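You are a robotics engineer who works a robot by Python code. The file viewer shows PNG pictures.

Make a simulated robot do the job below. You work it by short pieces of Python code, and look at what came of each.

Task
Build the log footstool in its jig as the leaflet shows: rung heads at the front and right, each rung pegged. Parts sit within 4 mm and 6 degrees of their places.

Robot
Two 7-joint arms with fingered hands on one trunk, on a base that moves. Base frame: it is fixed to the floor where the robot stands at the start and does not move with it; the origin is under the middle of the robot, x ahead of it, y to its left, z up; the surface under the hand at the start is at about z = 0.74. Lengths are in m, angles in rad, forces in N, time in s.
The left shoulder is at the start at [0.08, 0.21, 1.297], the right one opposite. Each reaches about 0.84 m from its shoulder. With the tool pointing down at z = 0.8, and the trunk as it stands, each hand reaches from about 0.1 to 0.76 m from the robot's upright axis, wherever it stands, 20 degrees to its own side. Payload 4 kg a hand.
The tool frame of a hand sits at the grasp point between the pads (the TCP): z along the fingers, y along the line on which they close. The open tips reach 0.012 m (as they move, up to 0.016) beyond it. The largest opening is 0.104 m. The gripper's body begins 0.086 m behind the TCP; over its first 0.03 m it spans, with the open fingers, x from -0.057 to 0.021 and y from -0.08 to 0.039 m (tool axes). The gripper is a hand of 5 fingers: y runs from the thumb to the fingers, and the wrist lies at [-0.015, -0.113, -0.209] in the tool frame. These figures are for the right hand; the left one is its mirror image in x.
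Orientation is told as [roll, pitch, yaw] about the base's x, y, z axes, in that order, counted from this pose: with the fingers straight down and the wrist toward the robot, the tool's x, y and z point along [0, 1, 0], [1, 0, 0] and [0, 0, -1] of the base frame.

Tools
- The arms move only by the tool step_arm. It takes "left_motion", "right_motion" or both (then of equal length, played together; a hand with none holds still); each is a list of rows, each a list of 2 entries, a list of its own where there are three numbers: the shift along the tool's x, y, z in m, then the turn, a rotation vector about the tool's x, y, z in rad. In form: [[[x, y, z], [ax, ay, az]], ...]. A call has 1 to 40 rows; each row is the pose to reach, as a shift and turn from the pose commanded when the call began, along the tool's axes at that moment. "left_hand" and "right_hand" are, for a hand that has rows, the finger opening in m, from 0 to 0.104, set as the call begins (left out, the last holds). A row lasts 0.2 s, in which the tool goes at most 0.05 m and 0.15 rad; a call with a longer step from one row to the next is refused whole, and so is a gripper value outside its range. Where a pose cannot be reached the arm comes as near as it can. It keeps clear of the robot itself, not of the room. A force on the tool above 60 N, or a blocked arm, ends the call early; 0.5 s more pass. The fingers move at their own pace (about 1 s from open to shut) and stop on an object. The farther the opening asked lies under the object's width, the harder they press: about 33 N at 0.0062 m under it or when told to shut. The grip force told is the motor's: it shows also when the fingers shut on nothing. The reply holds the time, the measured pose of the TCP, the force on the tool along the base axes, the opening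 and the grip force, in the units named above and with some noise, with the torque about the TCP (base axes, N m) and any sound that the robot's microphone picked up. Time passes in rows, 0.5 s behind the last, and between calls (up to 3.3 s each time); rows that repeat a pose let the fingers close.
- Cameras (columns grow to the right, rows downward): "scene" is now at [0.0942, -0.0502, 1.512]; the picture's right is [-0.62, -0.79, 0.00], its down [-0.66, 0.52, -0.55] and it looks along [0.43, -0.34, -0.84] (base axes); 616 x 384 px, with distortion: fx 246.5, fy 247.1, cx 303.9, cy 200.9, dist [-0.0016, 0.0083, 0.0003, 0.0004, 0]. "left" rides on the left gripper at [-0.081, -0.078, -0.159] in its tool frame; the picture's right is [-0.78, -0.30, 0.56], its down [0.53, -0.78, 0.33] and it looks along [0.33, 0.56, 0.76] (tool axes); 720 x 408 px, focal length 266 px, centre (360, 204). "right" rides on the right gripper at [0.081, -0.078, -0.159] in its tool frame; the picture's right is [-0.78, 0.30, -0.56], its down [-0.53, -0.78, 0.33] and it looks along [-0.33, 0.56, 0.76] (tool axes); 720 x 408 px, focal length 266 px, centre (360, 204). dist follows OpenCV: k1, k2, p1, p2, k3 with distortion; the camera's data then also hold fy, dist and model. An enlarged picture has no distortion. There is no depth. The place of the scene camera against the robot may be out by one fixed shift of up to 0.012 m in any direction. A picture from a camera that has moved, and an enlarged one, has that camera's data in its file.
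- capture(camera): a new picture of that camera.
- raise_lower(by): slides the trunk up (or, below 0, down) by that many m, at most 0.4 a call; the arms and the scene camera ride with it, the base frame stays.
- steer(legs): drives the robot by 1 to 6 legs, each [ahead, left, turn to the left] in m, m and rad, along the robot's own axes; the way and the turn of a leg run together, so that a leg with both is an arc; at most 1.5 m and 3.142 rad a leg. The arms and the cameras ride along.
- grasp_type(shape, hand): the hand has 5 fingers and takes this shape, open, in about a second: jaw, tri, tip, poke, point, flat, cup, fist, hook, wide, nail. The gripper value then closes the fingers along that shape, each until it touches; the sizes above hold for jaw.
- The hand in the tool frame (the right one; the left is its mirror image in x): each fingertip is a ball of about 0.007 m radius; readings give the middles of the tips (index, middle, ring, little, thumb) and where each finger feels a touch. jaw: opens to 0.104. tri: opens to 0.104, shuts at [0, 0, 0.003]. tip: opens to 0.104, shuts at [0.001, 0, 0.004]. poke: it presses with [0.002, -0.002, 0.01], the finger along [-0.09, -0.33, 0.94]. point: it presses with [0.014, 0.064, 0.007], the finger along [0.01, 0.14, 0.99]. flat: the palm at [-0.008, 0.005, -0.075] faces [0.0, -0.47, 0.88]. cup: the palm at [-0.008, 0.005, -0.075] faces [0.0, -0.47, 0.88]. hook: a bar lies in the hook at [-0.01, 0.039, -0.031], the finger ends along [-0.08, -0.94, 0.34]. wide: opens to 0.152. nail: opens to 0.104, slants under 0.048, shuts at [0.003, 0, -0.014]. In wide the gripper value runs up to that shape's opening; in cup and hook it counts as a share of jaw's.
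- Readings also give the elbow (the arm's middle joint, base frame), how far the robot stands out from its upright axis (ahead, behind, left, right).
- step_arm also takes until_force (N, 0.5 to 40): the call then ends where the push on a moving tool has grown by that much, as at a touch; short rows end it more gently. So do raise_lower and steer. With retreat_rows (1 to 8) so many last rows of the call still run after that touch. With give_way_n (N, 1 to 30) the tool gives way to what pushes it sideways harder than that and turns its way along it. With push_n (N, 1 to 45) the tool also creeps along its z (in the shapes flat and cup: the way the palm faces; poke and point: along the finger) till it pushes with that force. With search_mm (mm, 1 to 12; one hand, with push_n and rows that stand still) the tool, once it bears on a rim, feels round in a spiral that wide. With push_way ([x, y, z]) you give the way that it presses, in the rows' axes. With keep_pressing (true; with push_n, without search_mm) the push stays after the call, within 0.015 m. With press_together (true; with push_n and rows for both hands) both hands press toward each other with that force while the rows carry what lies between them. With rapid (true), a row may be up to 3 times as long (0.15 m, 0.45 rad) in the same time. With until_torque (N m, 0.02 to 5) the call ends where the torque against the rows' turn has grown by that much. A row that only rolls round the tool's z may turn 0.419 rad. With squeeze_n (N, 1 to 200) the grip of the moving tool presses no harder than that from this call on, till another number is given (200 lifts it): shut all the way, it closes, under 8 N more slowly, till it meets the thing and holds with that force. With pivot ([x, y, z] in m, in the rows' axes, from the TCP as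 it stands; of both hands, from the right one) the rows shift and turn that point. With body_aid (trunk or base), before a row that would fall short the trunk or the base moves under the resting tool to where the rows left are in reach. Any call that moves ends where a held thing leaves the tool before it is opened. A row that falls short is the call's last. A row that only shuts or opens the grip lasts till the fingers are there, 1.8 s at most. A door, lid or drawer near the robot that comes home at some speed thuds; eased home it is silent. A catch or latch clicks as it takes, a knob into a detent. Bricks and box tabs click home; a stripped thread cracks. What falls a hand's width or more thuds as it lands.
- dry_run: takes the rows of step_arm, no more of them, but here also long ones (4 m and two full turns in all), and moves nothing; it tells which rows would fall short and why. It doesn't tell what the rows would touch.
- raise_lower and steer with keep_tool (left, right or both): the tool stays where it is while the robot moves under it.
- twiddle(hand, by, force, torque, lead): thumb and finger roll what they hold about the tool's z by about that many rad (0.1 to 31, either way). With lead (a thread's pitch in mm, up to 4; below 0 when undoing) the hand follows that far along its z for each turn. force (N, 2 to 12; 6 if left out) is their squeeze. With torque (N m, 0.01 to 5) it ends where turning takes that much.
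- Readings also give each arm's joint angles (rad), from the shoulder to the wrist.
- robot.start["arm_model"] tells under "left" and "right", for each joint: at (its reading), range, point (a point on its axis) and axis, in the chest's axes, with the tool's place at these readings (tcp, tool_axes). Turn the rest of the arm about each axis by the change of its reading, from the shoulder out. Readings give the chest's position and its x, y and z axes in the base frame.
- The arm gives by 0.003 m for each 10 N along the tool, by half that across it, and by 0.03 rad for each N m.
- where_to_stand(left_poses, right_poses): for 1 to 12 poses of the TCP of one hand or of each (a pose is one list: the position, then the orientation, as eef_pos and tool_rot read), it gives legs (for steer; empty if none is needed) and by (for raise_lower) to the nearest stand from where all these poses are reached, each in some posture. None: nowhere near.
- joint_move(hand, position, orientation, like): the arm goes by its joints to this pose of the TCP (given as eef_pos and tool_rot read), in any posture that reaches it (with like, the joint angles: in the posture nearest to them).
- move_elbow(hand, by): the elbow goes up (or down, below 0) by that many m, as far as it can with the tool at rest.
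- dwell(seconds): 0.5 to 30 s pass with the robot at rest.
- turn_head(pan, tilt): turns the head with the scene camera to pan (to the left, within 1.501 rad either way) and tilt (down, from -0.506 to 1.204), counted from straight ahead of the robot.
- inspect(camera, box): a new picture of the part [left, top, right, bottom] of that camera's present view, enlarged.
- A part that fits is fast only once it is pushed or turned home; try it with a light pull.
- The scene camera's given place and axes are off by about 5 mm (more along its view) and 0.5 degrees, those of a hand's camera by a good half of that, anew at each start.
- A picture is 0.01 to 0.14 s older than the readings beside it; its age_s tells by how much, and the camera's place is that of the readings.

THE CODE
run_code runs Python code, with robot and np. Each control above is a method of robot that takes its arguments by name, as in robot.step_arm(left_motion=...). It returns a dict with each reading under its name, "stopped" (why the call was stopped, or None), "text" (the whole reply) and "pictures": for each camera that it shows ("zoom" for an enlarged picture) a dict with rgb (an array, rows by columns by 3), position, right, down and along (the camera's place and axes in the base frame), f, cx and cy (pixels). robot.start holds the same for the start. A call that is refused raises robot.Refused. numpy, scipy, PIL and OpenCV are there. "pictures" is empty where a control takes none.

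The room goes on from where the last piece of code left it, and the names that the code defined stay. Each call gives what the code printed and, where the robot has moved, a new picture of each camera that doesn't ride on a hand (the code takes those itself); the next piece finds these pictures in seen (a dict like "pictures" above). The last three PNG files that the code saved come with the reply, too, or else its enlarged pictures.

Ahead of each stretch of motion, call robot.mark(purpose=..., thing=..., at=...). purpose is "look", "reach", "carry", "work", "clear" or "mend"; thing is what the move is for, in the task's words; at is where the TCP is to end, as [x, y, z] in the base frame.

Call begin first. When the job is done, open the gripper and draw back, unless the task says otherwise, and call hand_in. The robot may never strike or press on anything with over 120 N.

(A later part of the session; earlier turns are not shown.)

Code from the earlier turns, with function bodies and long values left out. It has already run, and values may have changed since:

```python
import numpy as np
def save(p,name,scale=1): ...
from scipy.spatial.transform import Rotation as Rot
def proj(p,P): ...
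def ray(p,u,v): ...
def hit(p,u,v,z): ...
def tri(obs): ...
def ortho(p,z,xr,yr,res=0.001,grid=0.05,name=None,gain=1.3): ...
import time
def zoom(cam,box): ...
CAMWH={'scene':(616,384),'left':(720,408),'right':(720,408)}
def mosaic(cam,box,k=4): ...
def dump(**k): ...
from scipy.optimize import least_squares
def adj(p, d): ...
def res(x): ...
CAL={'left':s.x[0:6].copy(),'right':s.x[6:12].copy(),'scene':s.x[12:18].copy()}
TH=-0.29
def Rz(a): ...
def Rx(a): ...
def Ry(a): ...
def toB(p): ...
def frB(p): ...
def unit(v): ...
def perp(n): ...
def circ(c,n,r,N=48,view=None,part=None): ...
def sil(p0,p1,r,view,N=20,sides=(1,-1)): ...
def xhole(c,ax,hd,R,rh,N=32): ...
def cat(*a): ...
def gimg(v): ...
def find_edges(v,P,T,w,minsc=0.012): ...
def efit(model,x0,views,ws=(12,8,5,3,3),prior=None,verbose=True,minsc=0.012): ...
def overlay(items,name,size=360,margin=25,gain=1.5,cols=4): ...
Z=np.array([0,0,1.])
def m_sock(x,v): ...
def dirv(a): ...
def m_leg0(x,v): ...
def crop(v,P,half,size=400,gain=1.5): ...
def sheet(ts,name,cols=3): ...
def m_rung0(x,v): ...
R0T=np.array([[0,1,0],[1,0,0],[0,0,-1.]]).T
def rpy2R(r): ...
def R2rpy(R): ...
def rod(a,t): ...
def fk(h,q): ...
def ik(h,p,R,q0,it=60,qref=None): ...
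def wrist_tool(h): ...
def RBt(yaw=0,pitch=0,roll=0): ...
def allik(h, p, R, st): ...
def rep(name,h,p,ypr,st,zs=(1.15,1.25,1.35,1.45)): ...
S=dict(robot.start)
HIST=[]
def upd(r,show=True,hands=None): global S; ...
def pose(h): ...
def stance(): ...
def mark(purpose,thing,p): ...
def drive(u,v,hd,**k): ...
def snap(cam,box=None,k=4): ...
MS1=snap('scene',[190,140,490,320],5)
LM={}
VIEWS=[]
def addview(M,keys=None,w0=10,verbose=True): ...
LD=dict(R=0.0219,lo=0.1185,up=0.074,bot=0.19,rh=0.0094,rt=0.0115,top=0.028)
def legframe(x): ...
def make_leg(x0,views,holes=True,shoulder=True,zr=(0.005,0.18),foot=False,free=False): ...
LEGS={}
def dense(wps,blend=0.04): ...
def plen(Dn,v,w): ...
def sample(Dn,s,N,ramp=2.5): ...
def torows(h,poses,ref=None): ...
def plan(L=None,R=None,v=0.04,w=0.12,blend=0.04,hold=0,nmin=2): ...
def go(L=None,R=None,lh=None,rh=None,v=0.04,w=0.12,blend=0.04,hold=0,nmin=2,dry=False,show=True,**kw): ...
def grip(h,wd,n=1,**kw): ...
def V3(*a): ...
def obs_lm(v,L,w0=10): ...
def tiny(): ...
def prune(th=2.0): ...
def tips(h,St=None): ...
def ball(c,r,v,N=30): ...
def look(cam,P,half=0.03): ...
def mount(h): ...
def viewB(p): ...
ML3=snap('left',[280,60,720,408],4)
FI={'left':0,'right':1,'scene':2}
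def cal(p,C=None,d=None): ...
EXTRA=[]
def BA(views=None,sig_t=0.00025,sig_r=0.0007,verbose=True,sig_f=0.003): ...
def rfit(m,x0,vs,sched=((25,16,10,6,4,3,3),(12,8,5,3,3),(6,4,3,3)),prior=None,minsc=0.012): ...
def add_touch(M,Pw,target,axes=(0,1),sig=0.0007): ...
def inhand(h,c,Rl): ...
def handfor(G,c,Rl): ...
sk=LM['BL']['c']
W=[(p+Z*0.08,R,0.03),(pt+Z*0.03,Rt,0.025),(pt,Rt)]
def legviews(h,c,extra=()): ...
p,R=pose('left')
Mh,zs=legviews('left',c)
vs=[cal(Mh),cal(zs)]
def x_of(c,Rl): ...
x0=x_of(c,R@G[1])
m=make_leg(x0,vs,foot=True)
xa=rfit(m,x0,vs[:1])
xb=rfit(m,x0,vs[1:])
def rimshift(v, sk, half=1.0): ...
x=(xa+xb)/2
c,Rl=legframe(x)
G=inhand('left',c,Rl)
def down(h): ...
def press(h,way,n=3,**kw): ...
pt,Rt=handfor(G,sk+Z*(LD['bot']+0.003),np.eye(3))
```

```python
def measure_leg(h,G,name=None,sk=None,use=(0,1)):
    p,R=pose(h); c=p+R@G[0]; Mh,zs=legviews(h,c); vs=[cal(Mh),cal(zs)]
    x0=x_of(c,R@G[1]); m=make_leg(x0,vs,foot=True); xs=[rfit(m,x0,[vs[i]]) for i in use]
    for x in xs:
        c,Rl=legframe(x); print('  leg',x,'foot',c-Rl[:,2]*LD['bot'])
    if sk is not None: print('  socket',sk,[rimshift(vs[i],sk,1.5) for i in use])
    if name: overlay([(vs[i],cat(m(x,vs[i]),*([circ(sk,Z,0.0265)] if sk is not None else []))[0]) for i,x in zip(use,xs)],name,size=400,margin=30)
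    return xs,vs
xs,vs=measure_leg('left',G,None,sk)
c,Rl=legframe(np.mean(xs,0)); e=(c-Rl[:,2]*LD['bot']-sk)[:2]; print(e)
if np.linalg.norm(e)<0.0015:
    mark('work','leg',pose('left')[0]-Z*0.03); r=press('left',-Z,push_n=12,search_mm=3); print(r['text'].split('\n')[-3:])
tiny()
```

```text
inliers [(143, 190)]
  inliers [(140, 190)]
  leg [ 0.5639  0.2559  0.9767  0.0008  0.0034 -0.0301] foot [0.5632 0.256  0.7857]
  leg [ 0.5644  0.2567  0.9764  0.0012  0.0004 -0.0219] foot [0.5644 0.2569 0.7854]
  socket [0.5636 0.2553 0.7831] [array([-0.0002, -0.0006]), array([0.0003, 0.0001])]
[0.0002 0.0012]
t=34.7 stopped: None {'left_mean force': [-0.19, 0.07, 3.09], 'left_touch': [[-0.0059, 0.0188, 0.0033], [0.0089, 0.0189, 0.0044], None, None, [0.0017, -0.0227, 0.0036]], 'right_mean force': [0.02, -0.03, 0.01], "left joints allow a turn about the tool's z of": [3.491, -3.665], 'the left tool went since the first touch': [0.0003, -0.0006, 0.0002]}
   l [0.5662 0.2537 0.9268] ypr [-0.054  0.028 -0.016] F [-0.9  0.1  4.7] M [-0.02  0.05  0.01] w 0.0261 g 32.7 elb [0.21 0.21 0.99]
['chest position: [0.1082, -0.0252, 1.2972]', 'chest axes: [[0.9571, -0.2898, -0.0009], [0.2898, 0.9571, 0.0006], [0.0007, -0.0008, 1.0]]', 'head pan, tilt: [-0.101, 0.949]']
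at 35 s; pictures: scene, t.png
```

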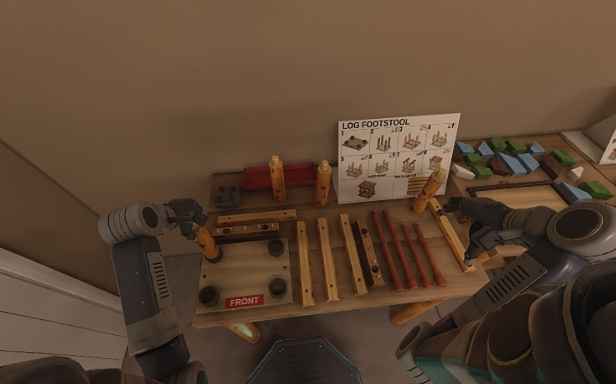

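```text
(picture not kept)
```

```python
xs,vs=measure_leg('left',G,'a.png',sk)
```

```text
inliers [(133, 190)]
  inliers [(120, 190)]
  leg [ 0.5639  0.2553  0.9435 -0.0019  0.0054 -0.0412] foot [0.5629 0.2549 0.7525]
  leg [ 0.5671  0.2573  0.9427 -0.0129  0.0234 -0.0372] foot [0.5626 0.2549 0.7518]
  socket [0.5636 0.2553 0.7831] [array([-0.0008, -0.0006]), array([0.0002, 0.0002])]
at 35 s; pictures: a.png
```

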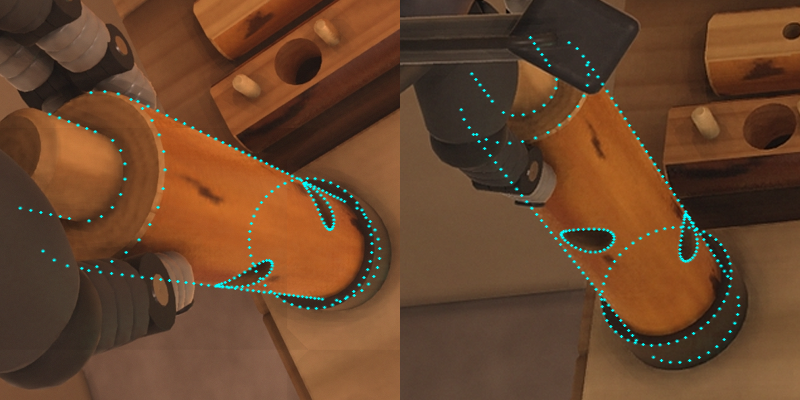

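```python
def turn_about(h,c,rv):
    p,R=pose(h); D=Rot.from_rotvec(rv).as_matrix(); return c+D@(p-c),D@R
def seated(k,x0,vs,verbose=True):
    sk=LM[k]['c']
    def full(y):
        a=Rot.from_rotvec([y[3],y[4],0]).as_matrix()[:,2]; c=V3(sk[0]+y[0],sk[1]+y[1],0.768)+a*(y[2]-0.768); return np.r_[c,y[3:6]]
    y0=np.r_[0,0,x0[2],x0[3:6]]; m=make_leg(full(y0),vs,zr=(0.005,0.13))
    y=rfit(lambda y,v:m(full(y),v),y0,vs,prior=[0.0003,0.0003,0.003,0.02,0.02,0.2]); x=full(y)
    if verbose: print('  seated',k,x,'shift',y[:2])
    return x,m
x,m=seated('BL',xs[0],vs)
pt,Rt=turn_about('left',x[:3],[0,0,-x[5]]); mark('work','leg',pt); go(L=[(pt+Z*0.001,Rt)],nmin=3)
Mh,zs=legviews('left',x[:3]); vs=[cal(Mh),cal(zs)]; x[5]=0; x,m=seated('BL',x,vs); tiny()
```

```text
inliers [(114, 176), (80, 176)]
  seated BL [ 0.5643  0.2557  0.9451 -0.0093  0.0122 -0.0409] shift [-0.0015 -0.0012]
t=35.5 stopped: None {'left_touch': [[-0.0059, 0.0181, 0.0043], [0.0086, 0.0187, 0.0039], None, None, [0.0019, -0.0225, 0.0028]], "left joints allow a turn about the tool's z of": [3.491, -3.665]}
   l [0.5671 0.256  0.9281] ypr [-0.017  0.029 -0.016] F [-0.3 -0.7  2.7] M [-0.03  0.04  0.02] w 0.0261 g 33.4 elb [0.2  0.22 1.  ]
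  inliers [(47, 176), (119, 176)]
  seated BL [ 0.5649  0.256   0.9473 -0.0138  0.0184  0.0078] shift [-0.002  -0.0018]
at 35 s; pictures: scene, t.png
```

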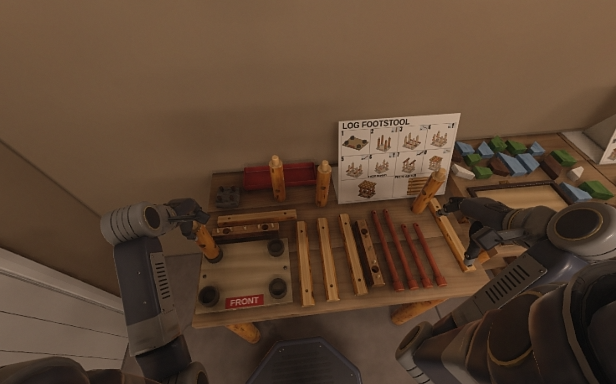

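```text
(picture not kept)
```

```python
def reg(M,w0=8,verbose=True,keep=True):
    M.pop('d',None); v=cal(M); O={}
    for k in LM:
        if LM[k].get('gone'): continue
        o=obs_lm(v,LM[k],w0)
        if o is not None: O[k]=o[0]
    M['obs']=O; M['d']=np.zeros(6)
    if O:
        sg=np.array([0.001]*3+[0.0012]*3) if M['cam']=='scene' else np.array([0.0006]*3+[0.0015]*3)
        for it in range(2):
            X=np.array([LM[k]['c'] for k in O]); U=np.array(list(O.values()))
            f=lambda d: np.r_[((proj(cal(M,None,d),X)-U)/0.5).ravel(),d/sg]
            s=least_squares(f,np.zeros(6),loss='soft_l1',x_scale=0.001); M['d']=s.x
            e=np.linalg.norm(proj(cal(M),X)-U,axis=1); O={k:u for (k,u),ee in zip(O.items(),e) if ee<2.5}
            if not O: M['d']=np.zeros(6); break
        M['obs']=O
        if keep and len(O)>=2: VIEWS.append({k:v for k,v in M.items() if k!='rgb'})
        if verbose: print('  reg',M['cam'],list(O),np.round(M['d']*1000,1),'res %.2f'%np.median(e))
    elif verbose: print('  reg',M['cam'],'no marks')
    return cal(M)
def shot(cam,P=None,half=0.03,k=None,box=None,**kw):
    W,H=CAMWH[cam]; k=k or (5 if cam=='scene' else 4)
    if box is None:
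        b=robot.capture(camera=cam)['pictures'][cam]; b['cam']=cam; b['S']=dict(S); v=cal(b); P=np.atleast_2d(P); uv=proj(v,P); ok=uv[:,0]>-9000
        m=half*v['f']/np.maximum(0.05,(P-v['position'])@v['along']); lo=(uv-m[:,None])[ok].min(0); hi=(uv+m[:,None])[ok].max(0)
        box=[int(np.clip(lo[0],0,W-20)),int(np.clip(lo[1],0,H-20)),int(np.clip(hi[0],20,W)),int(np.clip(hi[1],20,H))]
    M=snap(cam,box,k); v=reg(M,**kw); v['M']=M; return v
JIG=np.array([LM[k]['c'] for k in ('FR','BR','BL','FL','s4l','s4r','s2f','s2n')])
vh=shot('left',box=[280,100,720,408]); vsn=shot('scene',np.vstack([JIG,x[:3]]))
for vv in ([vh],[vsn],[vh,vsn]): x1,m=seated('BL',[0,0,0.9435,0,0,0],vv)
overlay([(v,m(x1,v)[0]) for v in (vh,vsn)],'a.png',size=400,margin=30)
```

```text
reg left ['s4l', 'bBr', 'bBl'] [ 0.5 -0.6  0.   0.5  1.  -1.5] res 0.19
  reg scene ['s1f', 's1n', 's2f', 's2n', 's4r', 's4l', 'bBr', 'FR', 'BR', 'FL', 'bBl'] [ 0.1  0.   0.  -0.   0.1 -0.1] res 0.04
  inliers [(130, 176)]
  seated BL [ 0.5654  0.257   0.9438 -0.0102  0.007  -0.0058] shift [ 0.0005 -0.0001]
  inliers [(130, 176)]
  seated BL [ 0.5664  0.2572  0.9439 -0.0154  0.0154  0.0017] shift [ 0.0001 -0.0008]
  inliers [(121, 176), (110, 176)]
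  seated BL [ 0.5651  0.2567  0.9446 -0.009   0.0052 -0.005 ] shift [ 0.0005 -0.0002]
at 35 s; pictures: a.png
```

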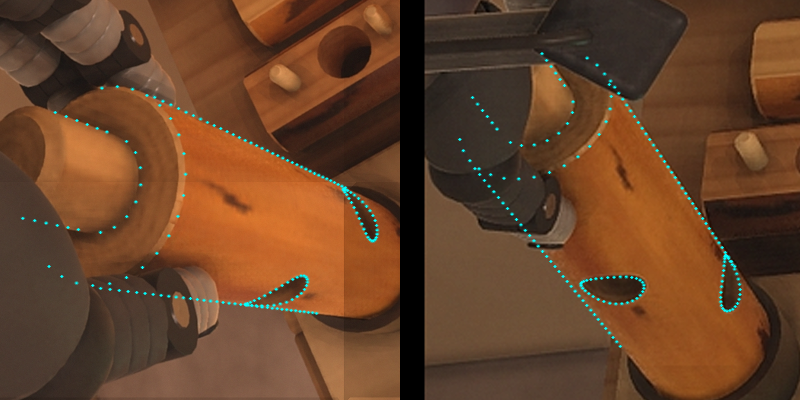

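```python
mark('clear','leg',pose('left')[0]); grip('left',0.066)
vh=shot('left',box=[280,100,720,408]); vsn=shot('scene',np.vstack([JIG,x[:3]]))
for vv in ([vh],[vsn],[vh,vsn]): x1,m=seated('BL',[0,0,0.9435,0,0,0],vv)
SEAT={'BL':x1}; tiny()
```

```text
t=37.4 stopped: None {'left_mean force': [-0.14, -0.09, 0.18], 'right_mean force': [0.12, 0.04, -0.09], "left joints allow a turn about the tool's z of": [3.491, -3.665]}
   l [0.5671 0.2559 0.9279] ypr [-0.013  0.031 -0.015] F [-0.   0.4  0.8] M [ 0.02  0.02 -0.02] w 0.0669 g 0.0 elb [0.2  0.22 1.  ]
  reg left ['s4l', 'bBr', 'bBl'] [ 0.6 -0.6 -0.1  1.2  1.3 -0.3] res 0.07
  reg scene ['s1f', 's1n', 's2f', 's2n', 's4r', 's4l', 'bBr', 'FR', 'BR', 'FL', 'bBl'] [ 0.1 -0.  -0.  -0.1  0.1 -0.1] res 0.05
  inliers [(133, 176)]
  seated BL [ 0.5631  0.2554  0.9439  0.0007 -0.002  -0.0001] shift [-0.0002  0.0002]
  inliers [(123, 176)]
  seated BL [ 0.5635  0.2553  0.9439  0.0001 -0.0006 -0.001 ] shift [0. 0.]
  inliers [(130, 176), (123, 176)]
  seated BL [ 0.5628  0.2551  0.9447  0.0018 -0.0038  0.0017] shift [-0.0002  0.0001]
at 37 s; pictures: scene, t.png
```

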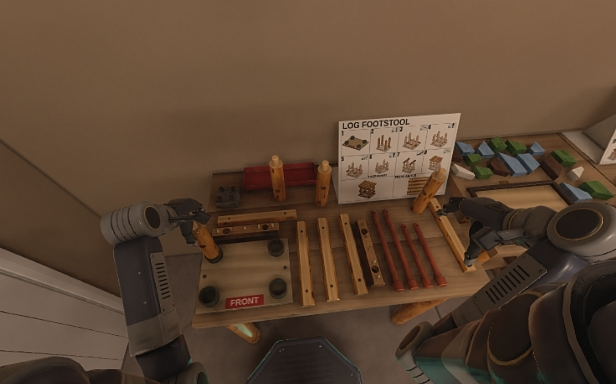

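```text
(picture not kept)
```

```python
def leg_pick(h,n,yaw,via=(),sq=16):
    c=LM[n]['c']; Rg=RBt(yaw); pg=V3(c[0],c[1],c[2]-0.016)+Rg@V3(0,0.0015,0)
    W=list(via)+[(pg+Z*0.085,Rg,0.03),(pg,Rg)]; k={'left':'L','right':'R'}[h]
    mark('reach','leg',pg); go(**{k:W,h[0]+'h':0.068},v=0.04)
    return pg
p,R=pose('left')
mark('clear','leg',p+Z*0.08)
pg=leg_pick('left','l2',0.35,via=[(p+Z*0.085,R,0.025)])
vh=shot('left',box=[280,60,720,408]); print(LM['l2']['c'],pg)
x0=np.r_[LM['l2']['c'],0,0,LEGS['l2'][5]]; m=make_leg(x0,[vh],foot=True); x=rfit(m,x0,[vh]); print(x); tiny()
```

```text
t=41.0 stopped: None {"left joints allow a turn about the tool's z of": [1.571, -0.524]}
   l [0.7877 0.0316 0.912 ] ypr [ 0.351  0.001 -0.001] F [ 0.  -0.7  0.7] M [0.   0.02 0.04] w 0.0681 g 0.1 elb [0.4  0.13 1.1 ]
  reg left ['s4r', 's4l'] [ 0.9  0.2 -0.2 -1.2  1.  -1.1] res 0.09
[0.7839 0.0315 0.9293] [0.7854 0.032  0.9133]
  inliers [(120, 158)]
[0.7844 0.0313 0.9294 0.0034 0.0005 1.318 ]
at 41 s; pictures: scene, t.png
```

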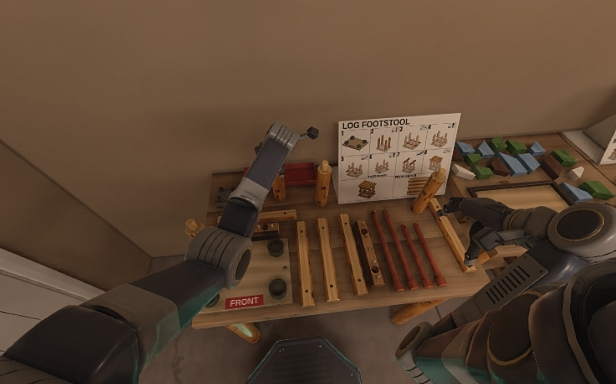

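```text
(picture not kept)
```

```python
CMD={}
def ref(h): return CMD[h] if CMD.get(h) is not None else pose(h)
def blendpose(a,b,t): return a[0]+(b[0]-a[0])*t, a[1]@Rot.from_rotvec(Rot.from_matrix(a[1].T@b[1]).as_rotvec()*t).as_matrix()
def plan(L=None,R=None,v=0.04,w=0.12,blend=0.04,hold=0,nmin=2):
    D={h:dense([ref(h)]+list(W),blend) for h,W in (('left',L),('right',R)) if W}
    Ls={h:plen(D[h],v,w) for h in D}; T=max(s[-1] for s in Ls.values()); N=max(nmin,int(np.ceil(T+min(2.8,1.25*T+0.3))))
    return {h:(lambda ps: ps+[ps[-1]]*hold)(sample(D[h],Ls[h],N)) for h in D}
def run(P,show=True,**kw):
    a={h+'_motion':torows(h,P[h],ref(h)) for h in P}
    r=upd(robot.step_arm(**a,**kw),show,list(P))
    for h in P:
        e=np.linalg.norm(pose(h)[0]-P[h][-1][0]); F=np.linalg.norm(S[h+'_wrist_force'])
        if r.get('stopped') or any(k in kw for k in ('push_n','give_way_n')) or (e>0.005 and F<4): CMD[h]=None
        elif F<4: CMD[h]=blendpose(P[h][-1],pose(h),0.5)
        else: CMD[h]=P[h][-1]
        if show: print('     off target (mm)',np.round((pose(h)[0]-P[h][-1][0])*1000,1))
    return r
def go(L=None,R=None,lh=None,rh=None,v=0.04,w=0.12,blend=0.04,hold=0,nmin=2,dry=False,show=True,**kw):
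    P=plan(L,R,v,w,blend,hold,nmin)
    if dry:
        r=robot.dry_run(**{h+'_motion':torows(h,P[h],ref(h)) for h in P}); print('dry',len(list(P.values())[0]),'rows:',r['text'].split('fingertips')[0]); return r
    if lh is not None: kw['left_hand']=lh
    if rh is not None: kw['right_hand']=rh
    return run(P,show,**kw)
def mv(h,W,open=None,**kw): return go(**{h[0].upper():W,h[0]+'h':open},**kw)
_upd=upd
def upd(r,show=True,hands=None):
    global S
    S={**{k:v for k,v in S.items() if 'touch' not in k},**{k:v for k,v in r.items() if k!='pictures'}}; HIST.append(dict(S))
    if show:
        known=set(robot.start.keys()); ex={k:v for k,v in r.items() if k not in known and 'joints allow' not in k and not('mean force' in k and hands and k.split('_')[0] not in hands) and not('_touch' in k and hands and k.split('_')[0] not in hands)}
        print('t=%.1f'%S['time_s'],('STOPPED: '+str(r.get('stopped'))) if r.get('stopped') else '',ex if ex else '')
        for h in (hands or ('left','right')):
            p,R=pose(h); e=Rot.from_matrix(R@R0T.T).as_euler('ZYX')
            print('  ',h[0],p,'ypr',np.round(e,3),'F',np.round(toB(S[h+'_wrist_force']),1),'M',np.round(toB(S[h+'_moment']),2),'w',S[h+'_gripper_width'],'g',S[h+'_grasp_force'],'elb',np.round(toB(S[h+'_elbow']),2))
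    return r
def hbox(h): return [280,100,720,408] if h=='left' else [0,100,440,408]
def leg_inhand(h,x0,scene=True):
    vs=[shot(h,box=hbox(h))]
    if scene: vs.append(shot('scene',np.vstack([JIG,x0[:3]])))
    m=make_leg(x0,vs,foot=True); xs=[rfit(m,x0,[v]) for v in vs]
    for x in xs: c,Rl=legframe(x); print('  leg',x,'foot',c-Rl[:,2]*LD['bot'])
    return xs,vs,m
LM['l2']['gone']=True
mark('reach','leg',pose('left')[0]); grip('left',0.0,squeeze_n=18)
xs,vs,m=leg_inhand('left',x+np.r_[0.001,0,0,0,0.005,0],scene=False)
G=inhand('left',*legframe(xs[0])); print(G[0],G[1][:,2])
sk=LM['FL']['c']; pt,Rt=handfor(G,sk+Z*(LD['bot']+0.006),np.eye(3))
p,R=pose('left'); Rm=blendpose((p,R),(pt,Rt),0.6)[1]
W=[(p+Z*0.085,R,0.03),(V3(0.55,0.14,0.995),Rm,0.08),(pt+Z*0.03,Rt,0.025),(pt,Rt)]
go(L=W,dry=True); tiny()
```

```text
t=42.7  {'left_mean force': [0.09, -0.14, 0.33], 'left_touch': [[-0.0062, 0.0161, 0.0046], [0.0077, 0.0167, 0.0037], None, None, [0.0013, -0.0261, 0.0023]]}
   l [0.7877 0.0315 0.9124] ypr [ 0.351 -0.001 -0.001] F [0.2 0.3 0. ] M [ 0.02  0.02 -0.01] w 0.0348 g 17.7 elb [0.4  0.13 1.1 ]
  reg left ['s4r', 's4l'] [ 0.9  0.3 -0.3 -1.2  1.3 -0.7] res 0.07
  inliers [(116, 158)]
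  leg [ 0.7819  0.031   0.9292  0.0057 -0.0127  1.3225] foot [0.7843 0.0321 0.7382]
[ 0.0016 -0.0056 -0.0168] [-0.0019 -0.0129 -0.9999]
dry 17 rows: every row is in reach
left
at 43 s; pictures: scene, t.png
```

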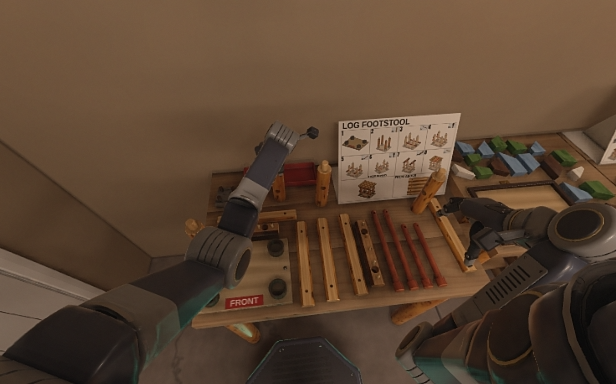

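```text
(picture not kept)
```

```python
mark('carry','leg',pt-Z*0.037); go(L=W,v=0.04)
def now_x(h,G): p,R=pose(h); return x_of(p+R@G[0],R@G[1])
xs,vs,m=leg_inhand('left',now_x('left',G)); print(sk,[rimshift(v,sk,1.5) for v in vs])
overlay([(v,cat(m(x,v),circ(sk,Z,0.0265))[0]) for v,x in zip(vs,xs)],'a.png',size=400,margin=30)
```

```text
t=47.4  {'left_touch': [[-0.0064, 0.0163, 0.0045], [0.0093, 0.0182, 0.0035], None, None, [0.0026, -0.0254, 0.0034]]}
   l [0.4303 0.2499 0.9643] ypr [-0.966  0.01  -0.004] F [ 0.3 -0.1 -2. ] M [-0.02  0.05 -0.01] w 0.033 g 18.2 elb [0.17 0.22 1.  ]
     off target (mm) [-3.  -0.   1.1]
  reg left ['s1f', 's4r', 'bBr', 'FR', 'BR'] [ 0.   0.2  1.1 -0.9  0.6 -0.2] res 0.22
  reg scene ['s1f', 's1n', 's2f', 's2n', 's4r', 's4l', 'bBr', 'FR', 'BR', 'bBl'] [ 0.1  0.1 -0.2  0.1  0.2 -0. ] res 0.06
  inliers [(106, 158)]
  inliers [(147, 190)]
  leg [ 0.4323  0.2554  0.9807 -0.0182  0.02   -0.0031] foot [0.4285 0.252  0.7898]
  leg [ 0.4328  0.2557  0.9794 -0.0181  0.0199  0.0071] foot [0.429  0.2522 0.7884]
[0.4316 0.2553 0.7831] [array([-0.0001,  0.0004]), array([0.0003, 0.0002])]
at 47 s; pictures: scene, a.png
```

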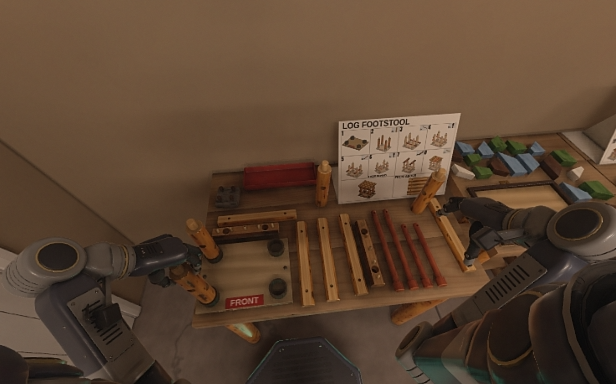

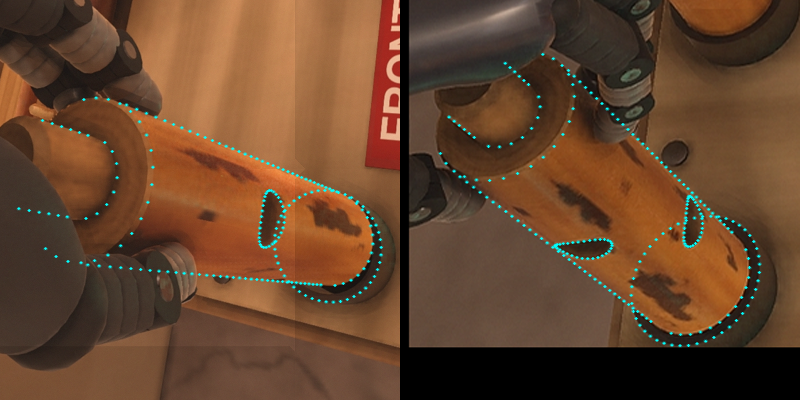

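```python
def leg_insert(h,k,x):
    sk=LM[k]['c']; G=inhand(h,*legframe(x))
    pa,Rt=handfor(G,sk+Z*(LD['bot']+0.003),np.eye(3)); pb,_=handfor(G,V3(sk[0],sk[1],0.9435),np.eye(3))
    r0=ref(h); off=(r0[0]-pose(h)[0])*0
    ps=[blendpose(r0,(pa,Rt),t) for t in (0.35,0.8,1.0)]+[(pa-Z*d,Rt) for d in (0.0015,0.004,0.007)]
    z=pa[2]-0.007; n=int(np.ceil((z-pb[2])/0.005)); ps+=[(V3(pa[0],pa[1],zz),Rt) for zz in np.linspace(z,pb[2],n+1)[1:]]
    mark('carry','leg',pb); run({h:ps},until_force=7); return G
def leg_seated(h,k,x0=None):
    vh=shot(h,box=hbox(h)); vsn=shot('scene',np.vstack([JIG,LM[k]['c']+Z*0.19])); x0=[0,0,0.9439,0,0,0] if x0 is None else x0
    return [seated(k,x0,[v])[0] for v in (vh,vsn)],(vh,vsn)
G=leg_insert('left','FL',np.mean(xs,0)); xs,vs=leg_seated('left','FL',now_x('left',G)); tiny()
```

```text
t=50.2  {'left_touch': [[-0.0061, 0.0161, 0.0035], [0.0088, 0.0189, 0.0042], None, None, [0.0019, -0.0253, 0.0034]]}
   l [0.4289 0.2498 0.9265] ypr [-0.966  0.012  0.019] F [ 0.5  0.5 -1.2] M [-0.01 -0.01  0.  ] w 0.033 g 17.5 elb [0.17 0.17 1.  ]
     off target (mm) [-0.8 -0.1 -1.1]
  reg left ['s1f', 's4r', 'bBr', 'BR'] [-0.3 -0.2  0.1 -0.  -0.4 -0.4] res 0.19
  reg scene ['s1f', 's1n', 's2f', 's2n', 's4r', 's4l', 'bBr', 'FR', 'BR', 'FL', 'bBl'] [ 0.1 -0.1 -0.1 -0.1  0.1 -0. ] res 0.06
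  inliers [(97, 144)]
  seated FL [ 0.4304  0.2549  0.9439  0.0002 -0.0068 -0.001 ] shift [-0.0001 -0.0004]
  inliers [(144, 176)]
  seated FL [ 0.4325  0.2567  0.9411 -0.0085  0.005   0.0107] shift [ 0. -0.]
at 50 s; pictures: scene, t.png
```

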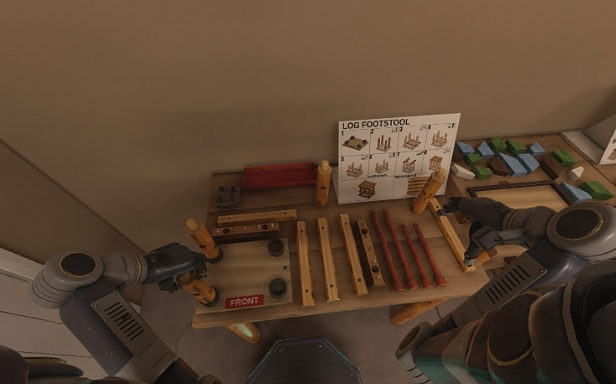

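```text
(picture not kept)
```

```python
mark('clear','leg',pose('left')[0]); grip('left',0.068)
xs,vs=leg_seated('left','FL'); SEAT['FL']=np.mean(xs,0); tiny()
```

```text
t=51.7  {'left_mean force': [-0.01, -0.22, -0.38]}
   l [0.429  0.25   0.9269] ypr [-0.964  0.012  0.019] F [ 0.4  0.7 -0.3] M [-0.02 -0.02  0.01] w 0.0681 g 0.1 elb [0.17 0.17 1.  ]
  reg left ['s1f', 's4r', 'BR'] [-0.1  0.2  0.1 -0.5  0.1  0.1] res 0.14
  reg scene ['s1f', 's1n', 's2f', 's2n', 's4r', 's4l', 'bBr', 'FR', 'BR', 'bBl'] [ 0.1  0.  -0.  -0.   0.  -0.2] res 0.05
  inliers [(109, 144)]
  seated FL [ 0.4304  0.2556  0.9435 -0.0004 -0.0044  0.0048] shift [-0.0004  0.0003]
  inliers [(130, 176)]
  seated FL [ 0.4328  0.2577  0.9406 -0.0096  0.0076  0.0153] shift [-0.0001  0.0008]
at 52 s; pictures: scene, t.png
```

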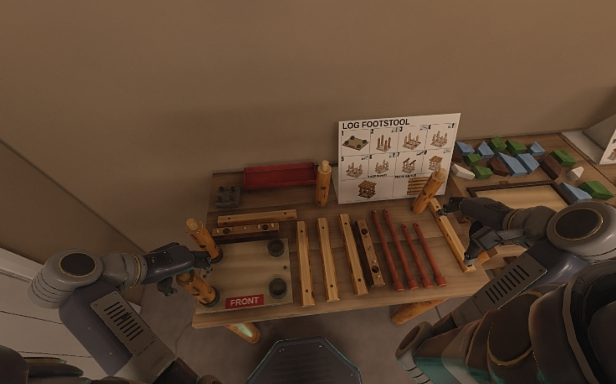

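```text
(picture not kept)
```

```python
p,R=pose('left'); c=LM['l3']['c']; Rg=RBt(-0.07); pg=V3(c[0],c[1],c[2]-0.016)+Rg@V3(0,0.003,0)
mark('reach','leg',pg)
go(L=[(p+Z*0.085,R,0.025),(V3(0.43,0.31,1.04),RBt(-0.97))],R=[(pg+Z*0.085,Rg,0.03),(pg,Rg)],rh=0.068)
vh=shot('right',box=[0,60,440,408]); x0=np.r_[c,0,0,LEGS['l3'][5]]; m=make_leg(x0,[vh],foot=True); x=rfit(m,x0,[vh]); print(c,x)
print('leg in tool',inhand('right',*legframe(x))[0])
vl=shot('left',box=[280,0,720,408]); save(vl,'a.png',0.45)
```

```text
t=55.9  
   l [0.4299 0.3088 1.0395] ypr [-0.974  0.003  0.   ] F [-0.3  0.9  0.3] M [ 0.02 -0.   -0.01] w 0.0682 g 0.1 elb [0.17 0.36 1.03]
   r [ 0.7489 -0.1251  0.9144] ypr [-0.07   0.001 -0.003] F [ 0.3 -0.1 -0.8] M [-0.02  0.02 -0.02] w 0.0681 g 0.0 elb [ 0.35 -0.21  1.04]
     off target (mm) [-0.1 -1.2 -0.5]
     off target (mm) [ 1.3 -1.6  1.1]
  reg right ['s1f', 's2f', 's3f', 's4r'] [ 0.6  0.5 -0.2 -0.5  0.2 -2.3] res 0.09
  inliers [(145, 190)]
[ 0.7446 -0.1233  0.9293] [ 0.7448 -0.1228  0.9297 -0.0036 -0.0004 -0.1528]
leg in tool [ 0.0019 -0.0043 -0.0153]
  reg left ['s1f', 's1n', 's2f', 's2n', 's3f', 's3n', 's4r', 'bBr', 'bAf', 'bAn', 'FR', 'BR', 'l3'] [-0.6  0.5  0.4 -0.8 -0.8 -0.4] res 0.09
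at 56 s; pictures: scene, a.png
```

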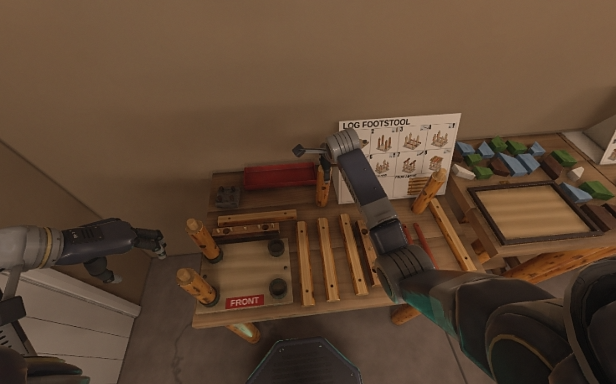

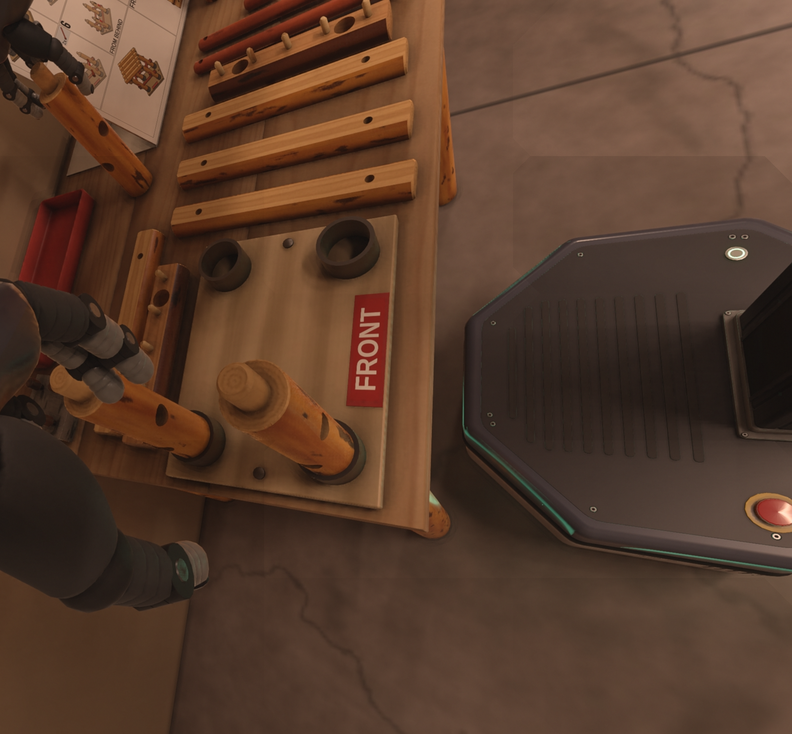

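```python
def thin():
    # one view per camera and instant
    global VIEWS
    seen_={}
    for M in VIEWS:
        k=(M['cam'],M['S']['time_s'])
        if k not in seen_ or len(M['obs'])>len(seen_[k]['obs']): seen_[k]=M
    VIEWS=list(seen_.values()); sc=[M for M in VIEWS if M['cam']=='scene']
    if len(sc)>6: drop=sc[3:-3]; VIEWS=[M for M in VIEWS if not any(M is d for d in drop)]
thin(); t=time.time(); BA(sig_f=0.0007,sig_t=0.0004,sig_r=0.001); print(len(VIEWS),time.time()-t); prune()
LM['l3']['gone']=True
mark('reach','leg',pose('right')[0]); grip('right',0.0,squeeze_n=28)
xs,vs,m=leg_inhand('right',x,scene=False); vl=shot('left',[x[:3],x[:3]-Z*0.19]); m=make_leg(xs[0],[vl],foot=True); print(rfit(m,xs[0],[vl]))
G=inhand('right',*legframe(xs[0])); print(G[0],G[1][:,2]); tiny()
```

```text
left [ 2.3 -1.  -0.2 -3.9 -0.8 -1.4] +- [1.2 0.8 1.6 0.8 0.7 0.8]
right [ 0.   1.3 -7.7 -3.1 -1.9  4.5] +- [1.2 0.9 1.7 1.  1.1 1. ]
scene [-1.3  5.4 -5.3 -0.5  5.4  2.6] +- [2.2 3.3 4.5 1.1 0.9 0.9]
shift [-4.6  3.8 -2.8] +- [2.4 2.2 5. ]
f [-0.2  0.1 -0.1] +- [0.6 0.6 0.7]
cost 26.2 n 586 max 1.9 view d rms [0.26 0.19 0.16 0.36 0.58 0.49] max [0.65 0.43 0.4  0.91 1.55 1.27]
{'FR': (0.4308, 0.0553, 0.7827), 'BR': (0.5631, 0.0555, 0.7827), 'BL': (0.5628, 0.2559, 0.7827), 'FL': (0.4305, 0.2556, 0.7827)} +- [0.0004 0.0004 0.0021]
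21 1.4212415218353271
t=57.5  {'right_mean force': [-0.17, 0.32, -0.04], 'right_touch': [[0.0084, 0.0197, 0.0039], [-0.0074, 0.0185, 0.0043], None, None, [0.0005, -0.0232, 0.0028]]}
   r [ 0.7491 -0.1249  0.9142] ypr [-0.07   0.001 -0.003] F [-0.4  0.2  0. ] M [ 0.01  0.   -0.01] w 0.0353 g 20.7 elb [ 0.35 -0.21  1.04]
  reg right ['s2f', 's3f'] [ 0.2  0.2 -0.2 -0.3  0.  -0.6] res 0.11
  inliers [(138, 190)]
  leg [ 0.7465 -0.1228  0.9298 -0.0013  0.008  -0.1435] foot [ 0.745  -0.1231  0.7388]
  reg left no marks
  inliers [(133, 190)]
[ 0.7466 -0.1245  0.9284 -0.003   0.0103 -0.1536]
[ 0.0018 -0.0028 -0.0156] [-0.0011  0.0069 -1.    ]
at 58 s; pictures: scene, t.png
```

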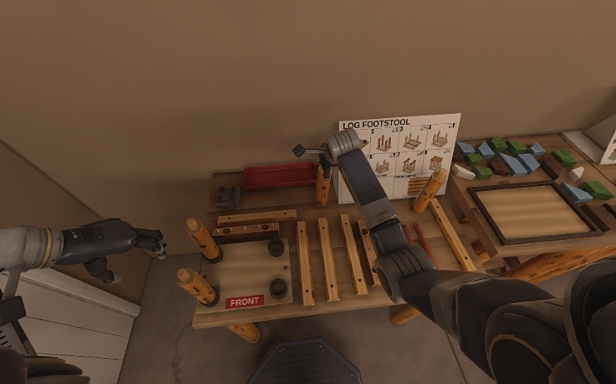

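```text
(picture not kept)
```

```python
c,Rl=legframe(xs[0]); add_touch(vs[0]['M'],c-Rl[:,2]*0.019,(0.0005,-0.0015,0.0035))
def leg_carry(h,k,G,via=()):
    sk=LM[k]['c']; pt,Rt=handfor(G,sk+Z*(LD['bot']+0.007),np.eye(3)); p,R=pose(h)
    W=[(p+Z*0.085,R,0.03)]+[(V3(*q),blendpose((p,R),(pt,Rt),t)[1],0.08) for q,t in via]+[(pt+Z*0.03,Rt,0.025),(pt,Rt)]
    mark('carry','leg',pt-Z*0.037); mv(h,W)
    x0=now_x(h,G); vs=[shot(h,box=hbox(h)),shot('scene',np.vstack([JIG,x0[:3]]))]
    if h=='right': vs.append(shot('left',np.vstack([JIG,x0[:3]])))
    m=make_leg(x0,vs,foot=True); xs=[rfit(m,x0,[v]) for v in vs]; xs.append(rfit(m,xs[0],vs))
    for x in xs: c,Rl=legframe(x); print('  leg',x,'foot-socket',np.round((c-Rl[:,2]*LD['bot']-sk)*1000,1))
    print([rimshift(v,sk,1.5) for v in vs])
    overlay([(v,cat(m(xs[-1],v),circ(sk,Z,0.0265))[0]) for v in vs],'a.png',size=360,margin=30); return xs
xs=leg_carry('right','BR',G)
```

```text
t=60.5  {'right_touch': [[0.008, 0.0202, 0.0038], [-0.0059, 0.0192, 0.0046], None, None, [0.0001, -0.0233, 0.0032]]}
   r [0.5658 0.0527 0.9663] ypr [ 0.07  -0.006  0.   ] F [ 0.5 -0.6 -1.6] M [ 0.    0.02 -0.01] w 0.0303 g 28.1 elb [ 0.29 -0.18  1.02]
     off target (mm) [-0.3 -1.2  1.2]
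  reg right ['s3f', 's4r', 's4l', 'bBr', 'bAf'] [-0.1  0.   0.3  0.2 -0.2  0.1] res 0.08
  reg scene ['s1n', 's2n', 's4l', 'FR', 'bBl'] [ 0.   0.1  0.1 -0.   0.1  0.1] res 0.03
  reg left ['s1n', 's2f', 's2n', 's3f', 's4r', 'bBr', 'FR'] [-0.2  0.4 -0.3 -0.5 -1.  -0.1] res 0.10
  inliers [(148, 190)]
  inliers [(92, 158)]
  inliers [(157, 190)]
  inliers [(136, 190), (89, 158), (151, 190)]
  leg [ 0.5635  0.0552  0.9809 -0.0185  0.0021  0.0174] foot-socket [-0.  -3.8  7.2]
  leg [ 0.5611  0.0543  0.9842 -0.0129 -0.003   0.0199] foot-socket [-1.4 -3.7 10.4]
  leg [ 0.5633  0.0551  0.9804 -0.0174  0.001   0.0214] foot-socket [ 0.  -3.7  6.7]
  leg [ 0.5636  0.0549  0.9802 -0.017   0.0021  0.0208] foot-socket [ 0.1 -3.8  6.5]
[array([ 0., -0.]), array([-0.0001, -0.    ]), array([ 0.0001, -0.0001])]
at 60 s; pictures: scene, a.png
```

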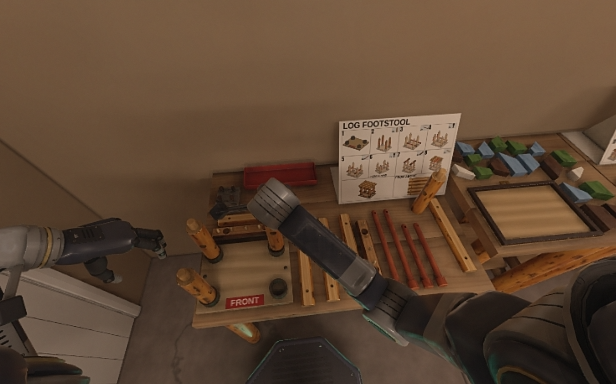

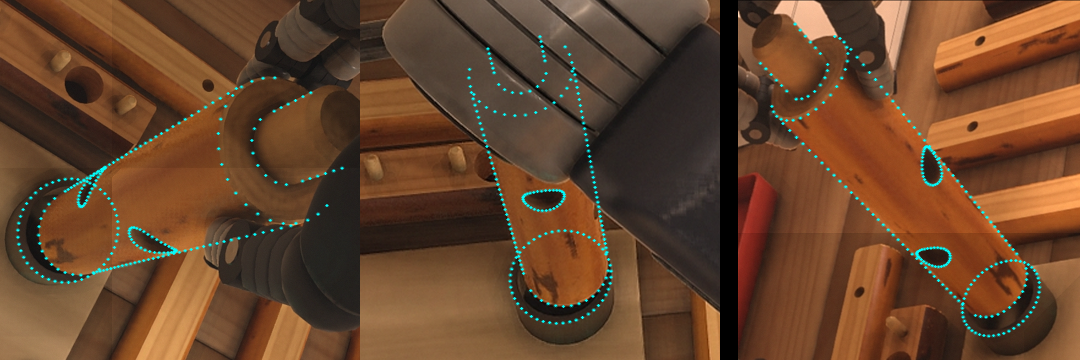

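```python
G=leg_insert('right','BR',xs[-1])
def leg_seated(h,k,x0=None):
    x0=[0,0,0.9435,0,0,0] if x0 is None else x0; P=np.vstack([JIG,LM[k]['c']+Z*0.19])
    vs=[shot(h,box=hbox(h),verbose=False),shot('left' if h=='right' else 'scene',P,verbose=False)]
    return [seated(k,x0,v)[0] for v in ([vs[0]],[vs[1]],vs)],vs
xs,vs=leg_seated('right','BR',now_x('right',G)); tiny()
```

```text
t=63.2  {'right_touch': [[0.0079, 0.02, 0.0036], [-0.0062, 0.0191, 0.0042], None, None, [0.0, -0.0232, 0.003]]}
   r [0.5645 0.0543 0.9302] ypr [ 0.05  -0.009  0.016] F [ 0.   0.5 -1.3] M [-0.02 -0.03  0.03] w 0.0299 g 27.9 elb [ 0.28 -0.18  1.01]
     off target (mm) [-0.8  0.8  0.6]
  inliers [(129, 176)]
  seated BR [ 0.5618  0.0577  0.9447 -0.0101 -0.0029 -0.0286] shift [-0.0007  0.0004]
  inliers [(127, 176)]
  seated BR [ 0.5628  0.0567  0.9432 -0.0068 -0.0011 -0.0206] shift [-0.0001  0.    ]
  inliers [(129, 176), (137, 176)]
  seated BR [ 0.562   0.0575  0.9441 -0.0094 -0.0027 -0.0261] shift [-0.0006  0.0003]
at 63 s; pictures: scene, t.png
```

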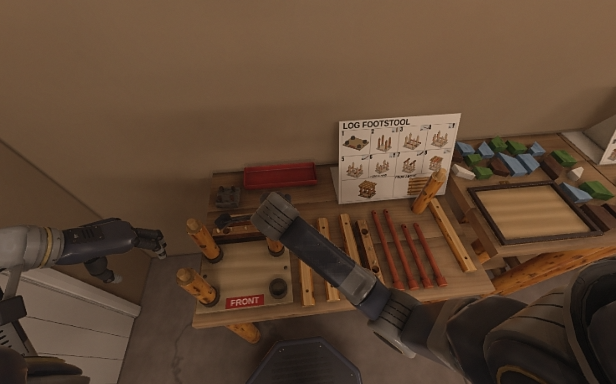

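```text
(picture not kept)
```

```python
def leg_true(h,k,x):
    sk=LM[k]['c']; G=inhand(h,*legframe(x)); p,R=pose(h); D=Rz(-x[5]); c=V3(sk[0],sk[1],0.943)
    pt=c+D@(p-x[:3]); r0=ref(h); pt=pt+(r0[0]-p); mark('work','leg',pt); mv(h,[(pt,D@r0[1])],nmin=3)
leg_true('right','BR',xs[-1]); xs,vs=leg_seated('right','BR')
if abs(xs[-1][5])<0.013:
    mark('clear','leg',pose('right')[0]); grip('right',0.068); xs,vs=leg_seated('right','BR'); SEAT['BR']=xs[-1]
tiny()
```

```text
t=64.1  {'right_touch': [[0.0083, 0.0206, 0.0036], [-0.006, 0.0191, 0.0036], None, None, [0.0007, -0.0235, 0.0032]]}
   r [0.5649 0.0529 0.9297] ypr [ 0.076 -0.008  0.015] F [-0.1  1.   1.2] M [ 0.02  0.05 -0.02] w 0.0299 g 27.8 elb [ 0.28 -0.18  1.01]
     off target (mm) [-1.1  1.   1. ]
  inliers [(135, 176)]
  seated BR [0.5629 0.055  0.9446 0.0052 0.0011 0.0098] shift [-0.0004  0.0004]
  inliers [(141, 176)]
  seated BR [0.5639 0.0541 0.9433 0.009  0.0046 0.0152] shift [0.0001 0.0001]
  inliers [(132, 176), (144, 176)]
  seated BR [0.5632 0.0548 0.9442 0.0059 0.0029 0.0101] shift [-0.0004  0.0004]
t=65.8  {'right_mean force': [-0.2, 0.23, 0.56]}
   r [0.5656 0.0519 0.93  ] ypr [ 0.076 -0.008  0.013] F [-0.4  0.3  0.5] M [-0.02  0.01  0.  ] w 0.0689 g 0.1 elb [ 0.28 -0.18  1.01]
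  inliers [(136, 176)]
  seated BR [ 0.5621  0.0563  0.9451 -0.0023 -0.0036  0.0061] shift [-0.0003  0.0004]
  inliers [(145, 176)]
  seated BR [0.5636 0.0552 0.943  0.002  0.0031 0.0117] shift [0. 0.]
  inliers [(121, 176), (144, 176)]
  seated BR [ 0.5628  0.056   0.9439 -0.0011  0.0004  0.0096] shift [-0.0004  0.0003]
at 66 s; pictures: scene, t.png
```

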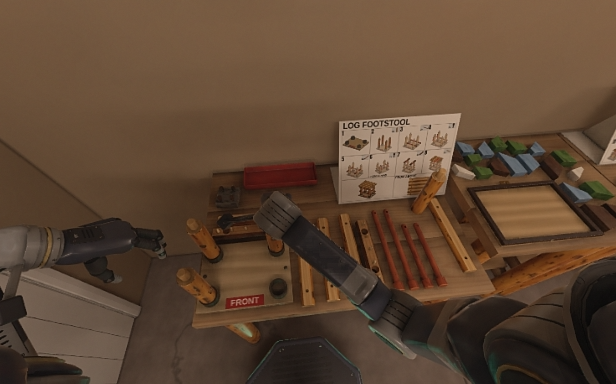

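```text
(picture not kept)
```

```python
v=cal(MS1); print('leaflet',hit(v,1143/.9,244/.9,0.738),hit(v,668/.9,283/.9,0.738))
x0=np.r_[LM['l4']['c'],0,0,LEGS['l4'][5]]; vsn=shot('scene',np.vstack([x0[:3],x0[:3]-Z*0.19,LM['s5n']['c'],LM['s3n']['c']])); m=make_leg(x0,[vsn],foot=True)
x=rfit(m,x0,[vsn],prior=[.003,.003,.0005,1e-4,1e-4,.1]); print(x0,x)
p,R=pose('right'); c=x[:3]; Rg=RBt(-0.55); pg=V3(c[0],c[1],c[2]-0.016)+Rg@V3(0,0.002,0)
mark('reach','leg',pg); go(R=[(p+Z*0.085,R,0.025),(pg+Z*0.1,Rg,0.035),(pg,Rg)])
vh=shot('right',box=[0,60,440,408]); m=make_leg(x,[vh],foot=True); x=rfit(m,x,[vh]); print(x,'leg in tool',inhand('right',*legframe(x))[0]); tiny()
```

```text
leaflet [ 0.7329 -0.6122  0.738 ] [ 0.737  -0.1898  0.738 ]
  reg scene ['bAf', 'bAn', 's5f', 'l4'] [0.1 0.  0.1 0.  0.1 0.1] res 0.04
  inliers [(154, 190)]
[ 0.674  -0.4739  0.929   0.      0.     -1.2406] [ 0.6742 -0.4742  0.9289  0.     -0.     -1.2393]
t=70.9  
   r [ 0.6764 -0.4767  0.9122] ypr [-0.554  0.004 -0.001] F [-0.3 -0.5  0.2] M [-0.01  0.01  0.01] w 0.069 g 0.0 elb [ 0.32 -0.28  1.04]
     off target (mm) [ 0.5 -1.5 -0.7]
  reg right no marks
  inliers [(121, 158)]
[ 0.6732 -0.4719  0.9304 -0.0029  0.0016 -1.2425] leg in tool [ 0.0024 -0.0053 -0.0182]
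at 71 s; pictures: scene, t.png
```

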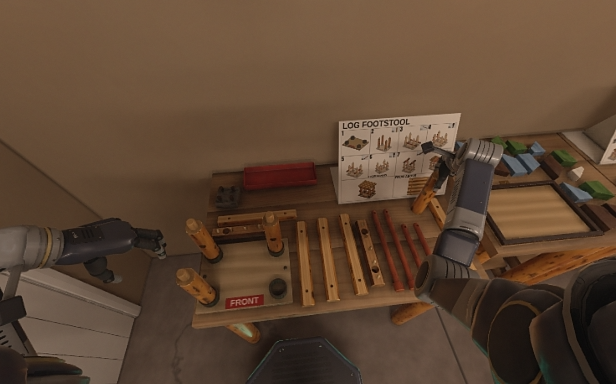

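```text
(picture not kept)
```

```python
LM['l4']['gone']=True
grip('right',0.0,squeeze_n=28)
xs,vs,m=leg_inhand('right',x+np.r_[0.002,-0.001,0,0.005,0.01,0],scene=False)
G=inhand('right',*legframe(xs[0])); print(G[0],G[1][:,2])
if abs(G[1][2,2])>0.995: xs=leg_carry('right','FR',G)
```

```text
t=72.6  {'right_mean force': [0.09, 0.25, 0.21], 'right_touch': [[0.0085, 0.0193, 0.0044], [-0.0084, 0.0178, 0.0043], None, None, [-0.0003, -0.0238, 0.0028]]}
   r [ 0.6775 -0.4754  0.9111] ypr [-0.554  0.006 -0.001] F [ 0.5 -0.3  0.3] M [ 0.    0.   -0.02] w 0.0356 g 28.4 elb [ 0.32 -0.28  1.04]
  reg right no marks
  inliers [(104, 158)]
  leg [ 0.6756 -0.4707  0.9308 -0.0023  0.0091 -1.2568] foot [ 0.6739 -0.4712  0.7398]
[ 0.003  -0.0042 -0.0196] [ 0.0058  0.0005 -1.    ]
t=77.9  {'right_touch': [[0.0074, 0.0189, 0.004], [-0.0085, 0.0186, 0.004], None, None, [0.0, -0.0232, 0.0029]]}
   r [0.4342 0.0568 0.9595] ypr [ 0.704 -0.001  0.005] F [-0.6 -0.2 -1.3] M [ 0.01 -0.01 -0.02] w 0.0289 g 27.6 elb [ 0.19 -0.21  1.  ]
     off target (mm) [-1.7  1.  -1.6]
  reg right ['s1n', 's2f', 's4l', 'bBl'] [-0.5 -0.6 -0.7  1.3 -0.7  0.5] res 0.16
  reg scene ['s1n', 's4r', 's4l', 'bBl'] [ 0.  0.  0. -0.  0. -0.] res 0.05
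  reg left ['s1n', 's2f', 's2n', 's3n', 's4r', 'bBr', 'bAf'] [-0.6  0.1 -0.8  0.3 -1.5 -0.7] res 0.13
  inliers [(98, 158)]
  inliers [(72, 158)]
  inliers [(119, 158)]
  inliers [(100, 158), (68, 158), (104, 158)]
  leg [ 0.429   0.0573  0.9794 -0.0139 -0.0072 -0.0002] foot-socket [-0.5 -0.6  5.7]
  leg [ 0.4358  0.0593  0.9579 -0.0174 -0.0014  0.0994] foot-socket [  5.2   0.6 -15.8]
  leg [ 0.4291  0.0593  0.9784 -0.0223 -0.0078  0.0142] foot-socket [-0.3 -0.3  4.7]
  leg [ 0.4298  0.0575  0.9772 -0.0153 -0.0053  0.0124] foot-socket [ 0.  -0.7  3.5]
[array([0.0001, 0.    ]), array([0.    , 0.0001]), array([ 0.0001, -0.    ])]
at 78 s; pictures: scene, a.png
```

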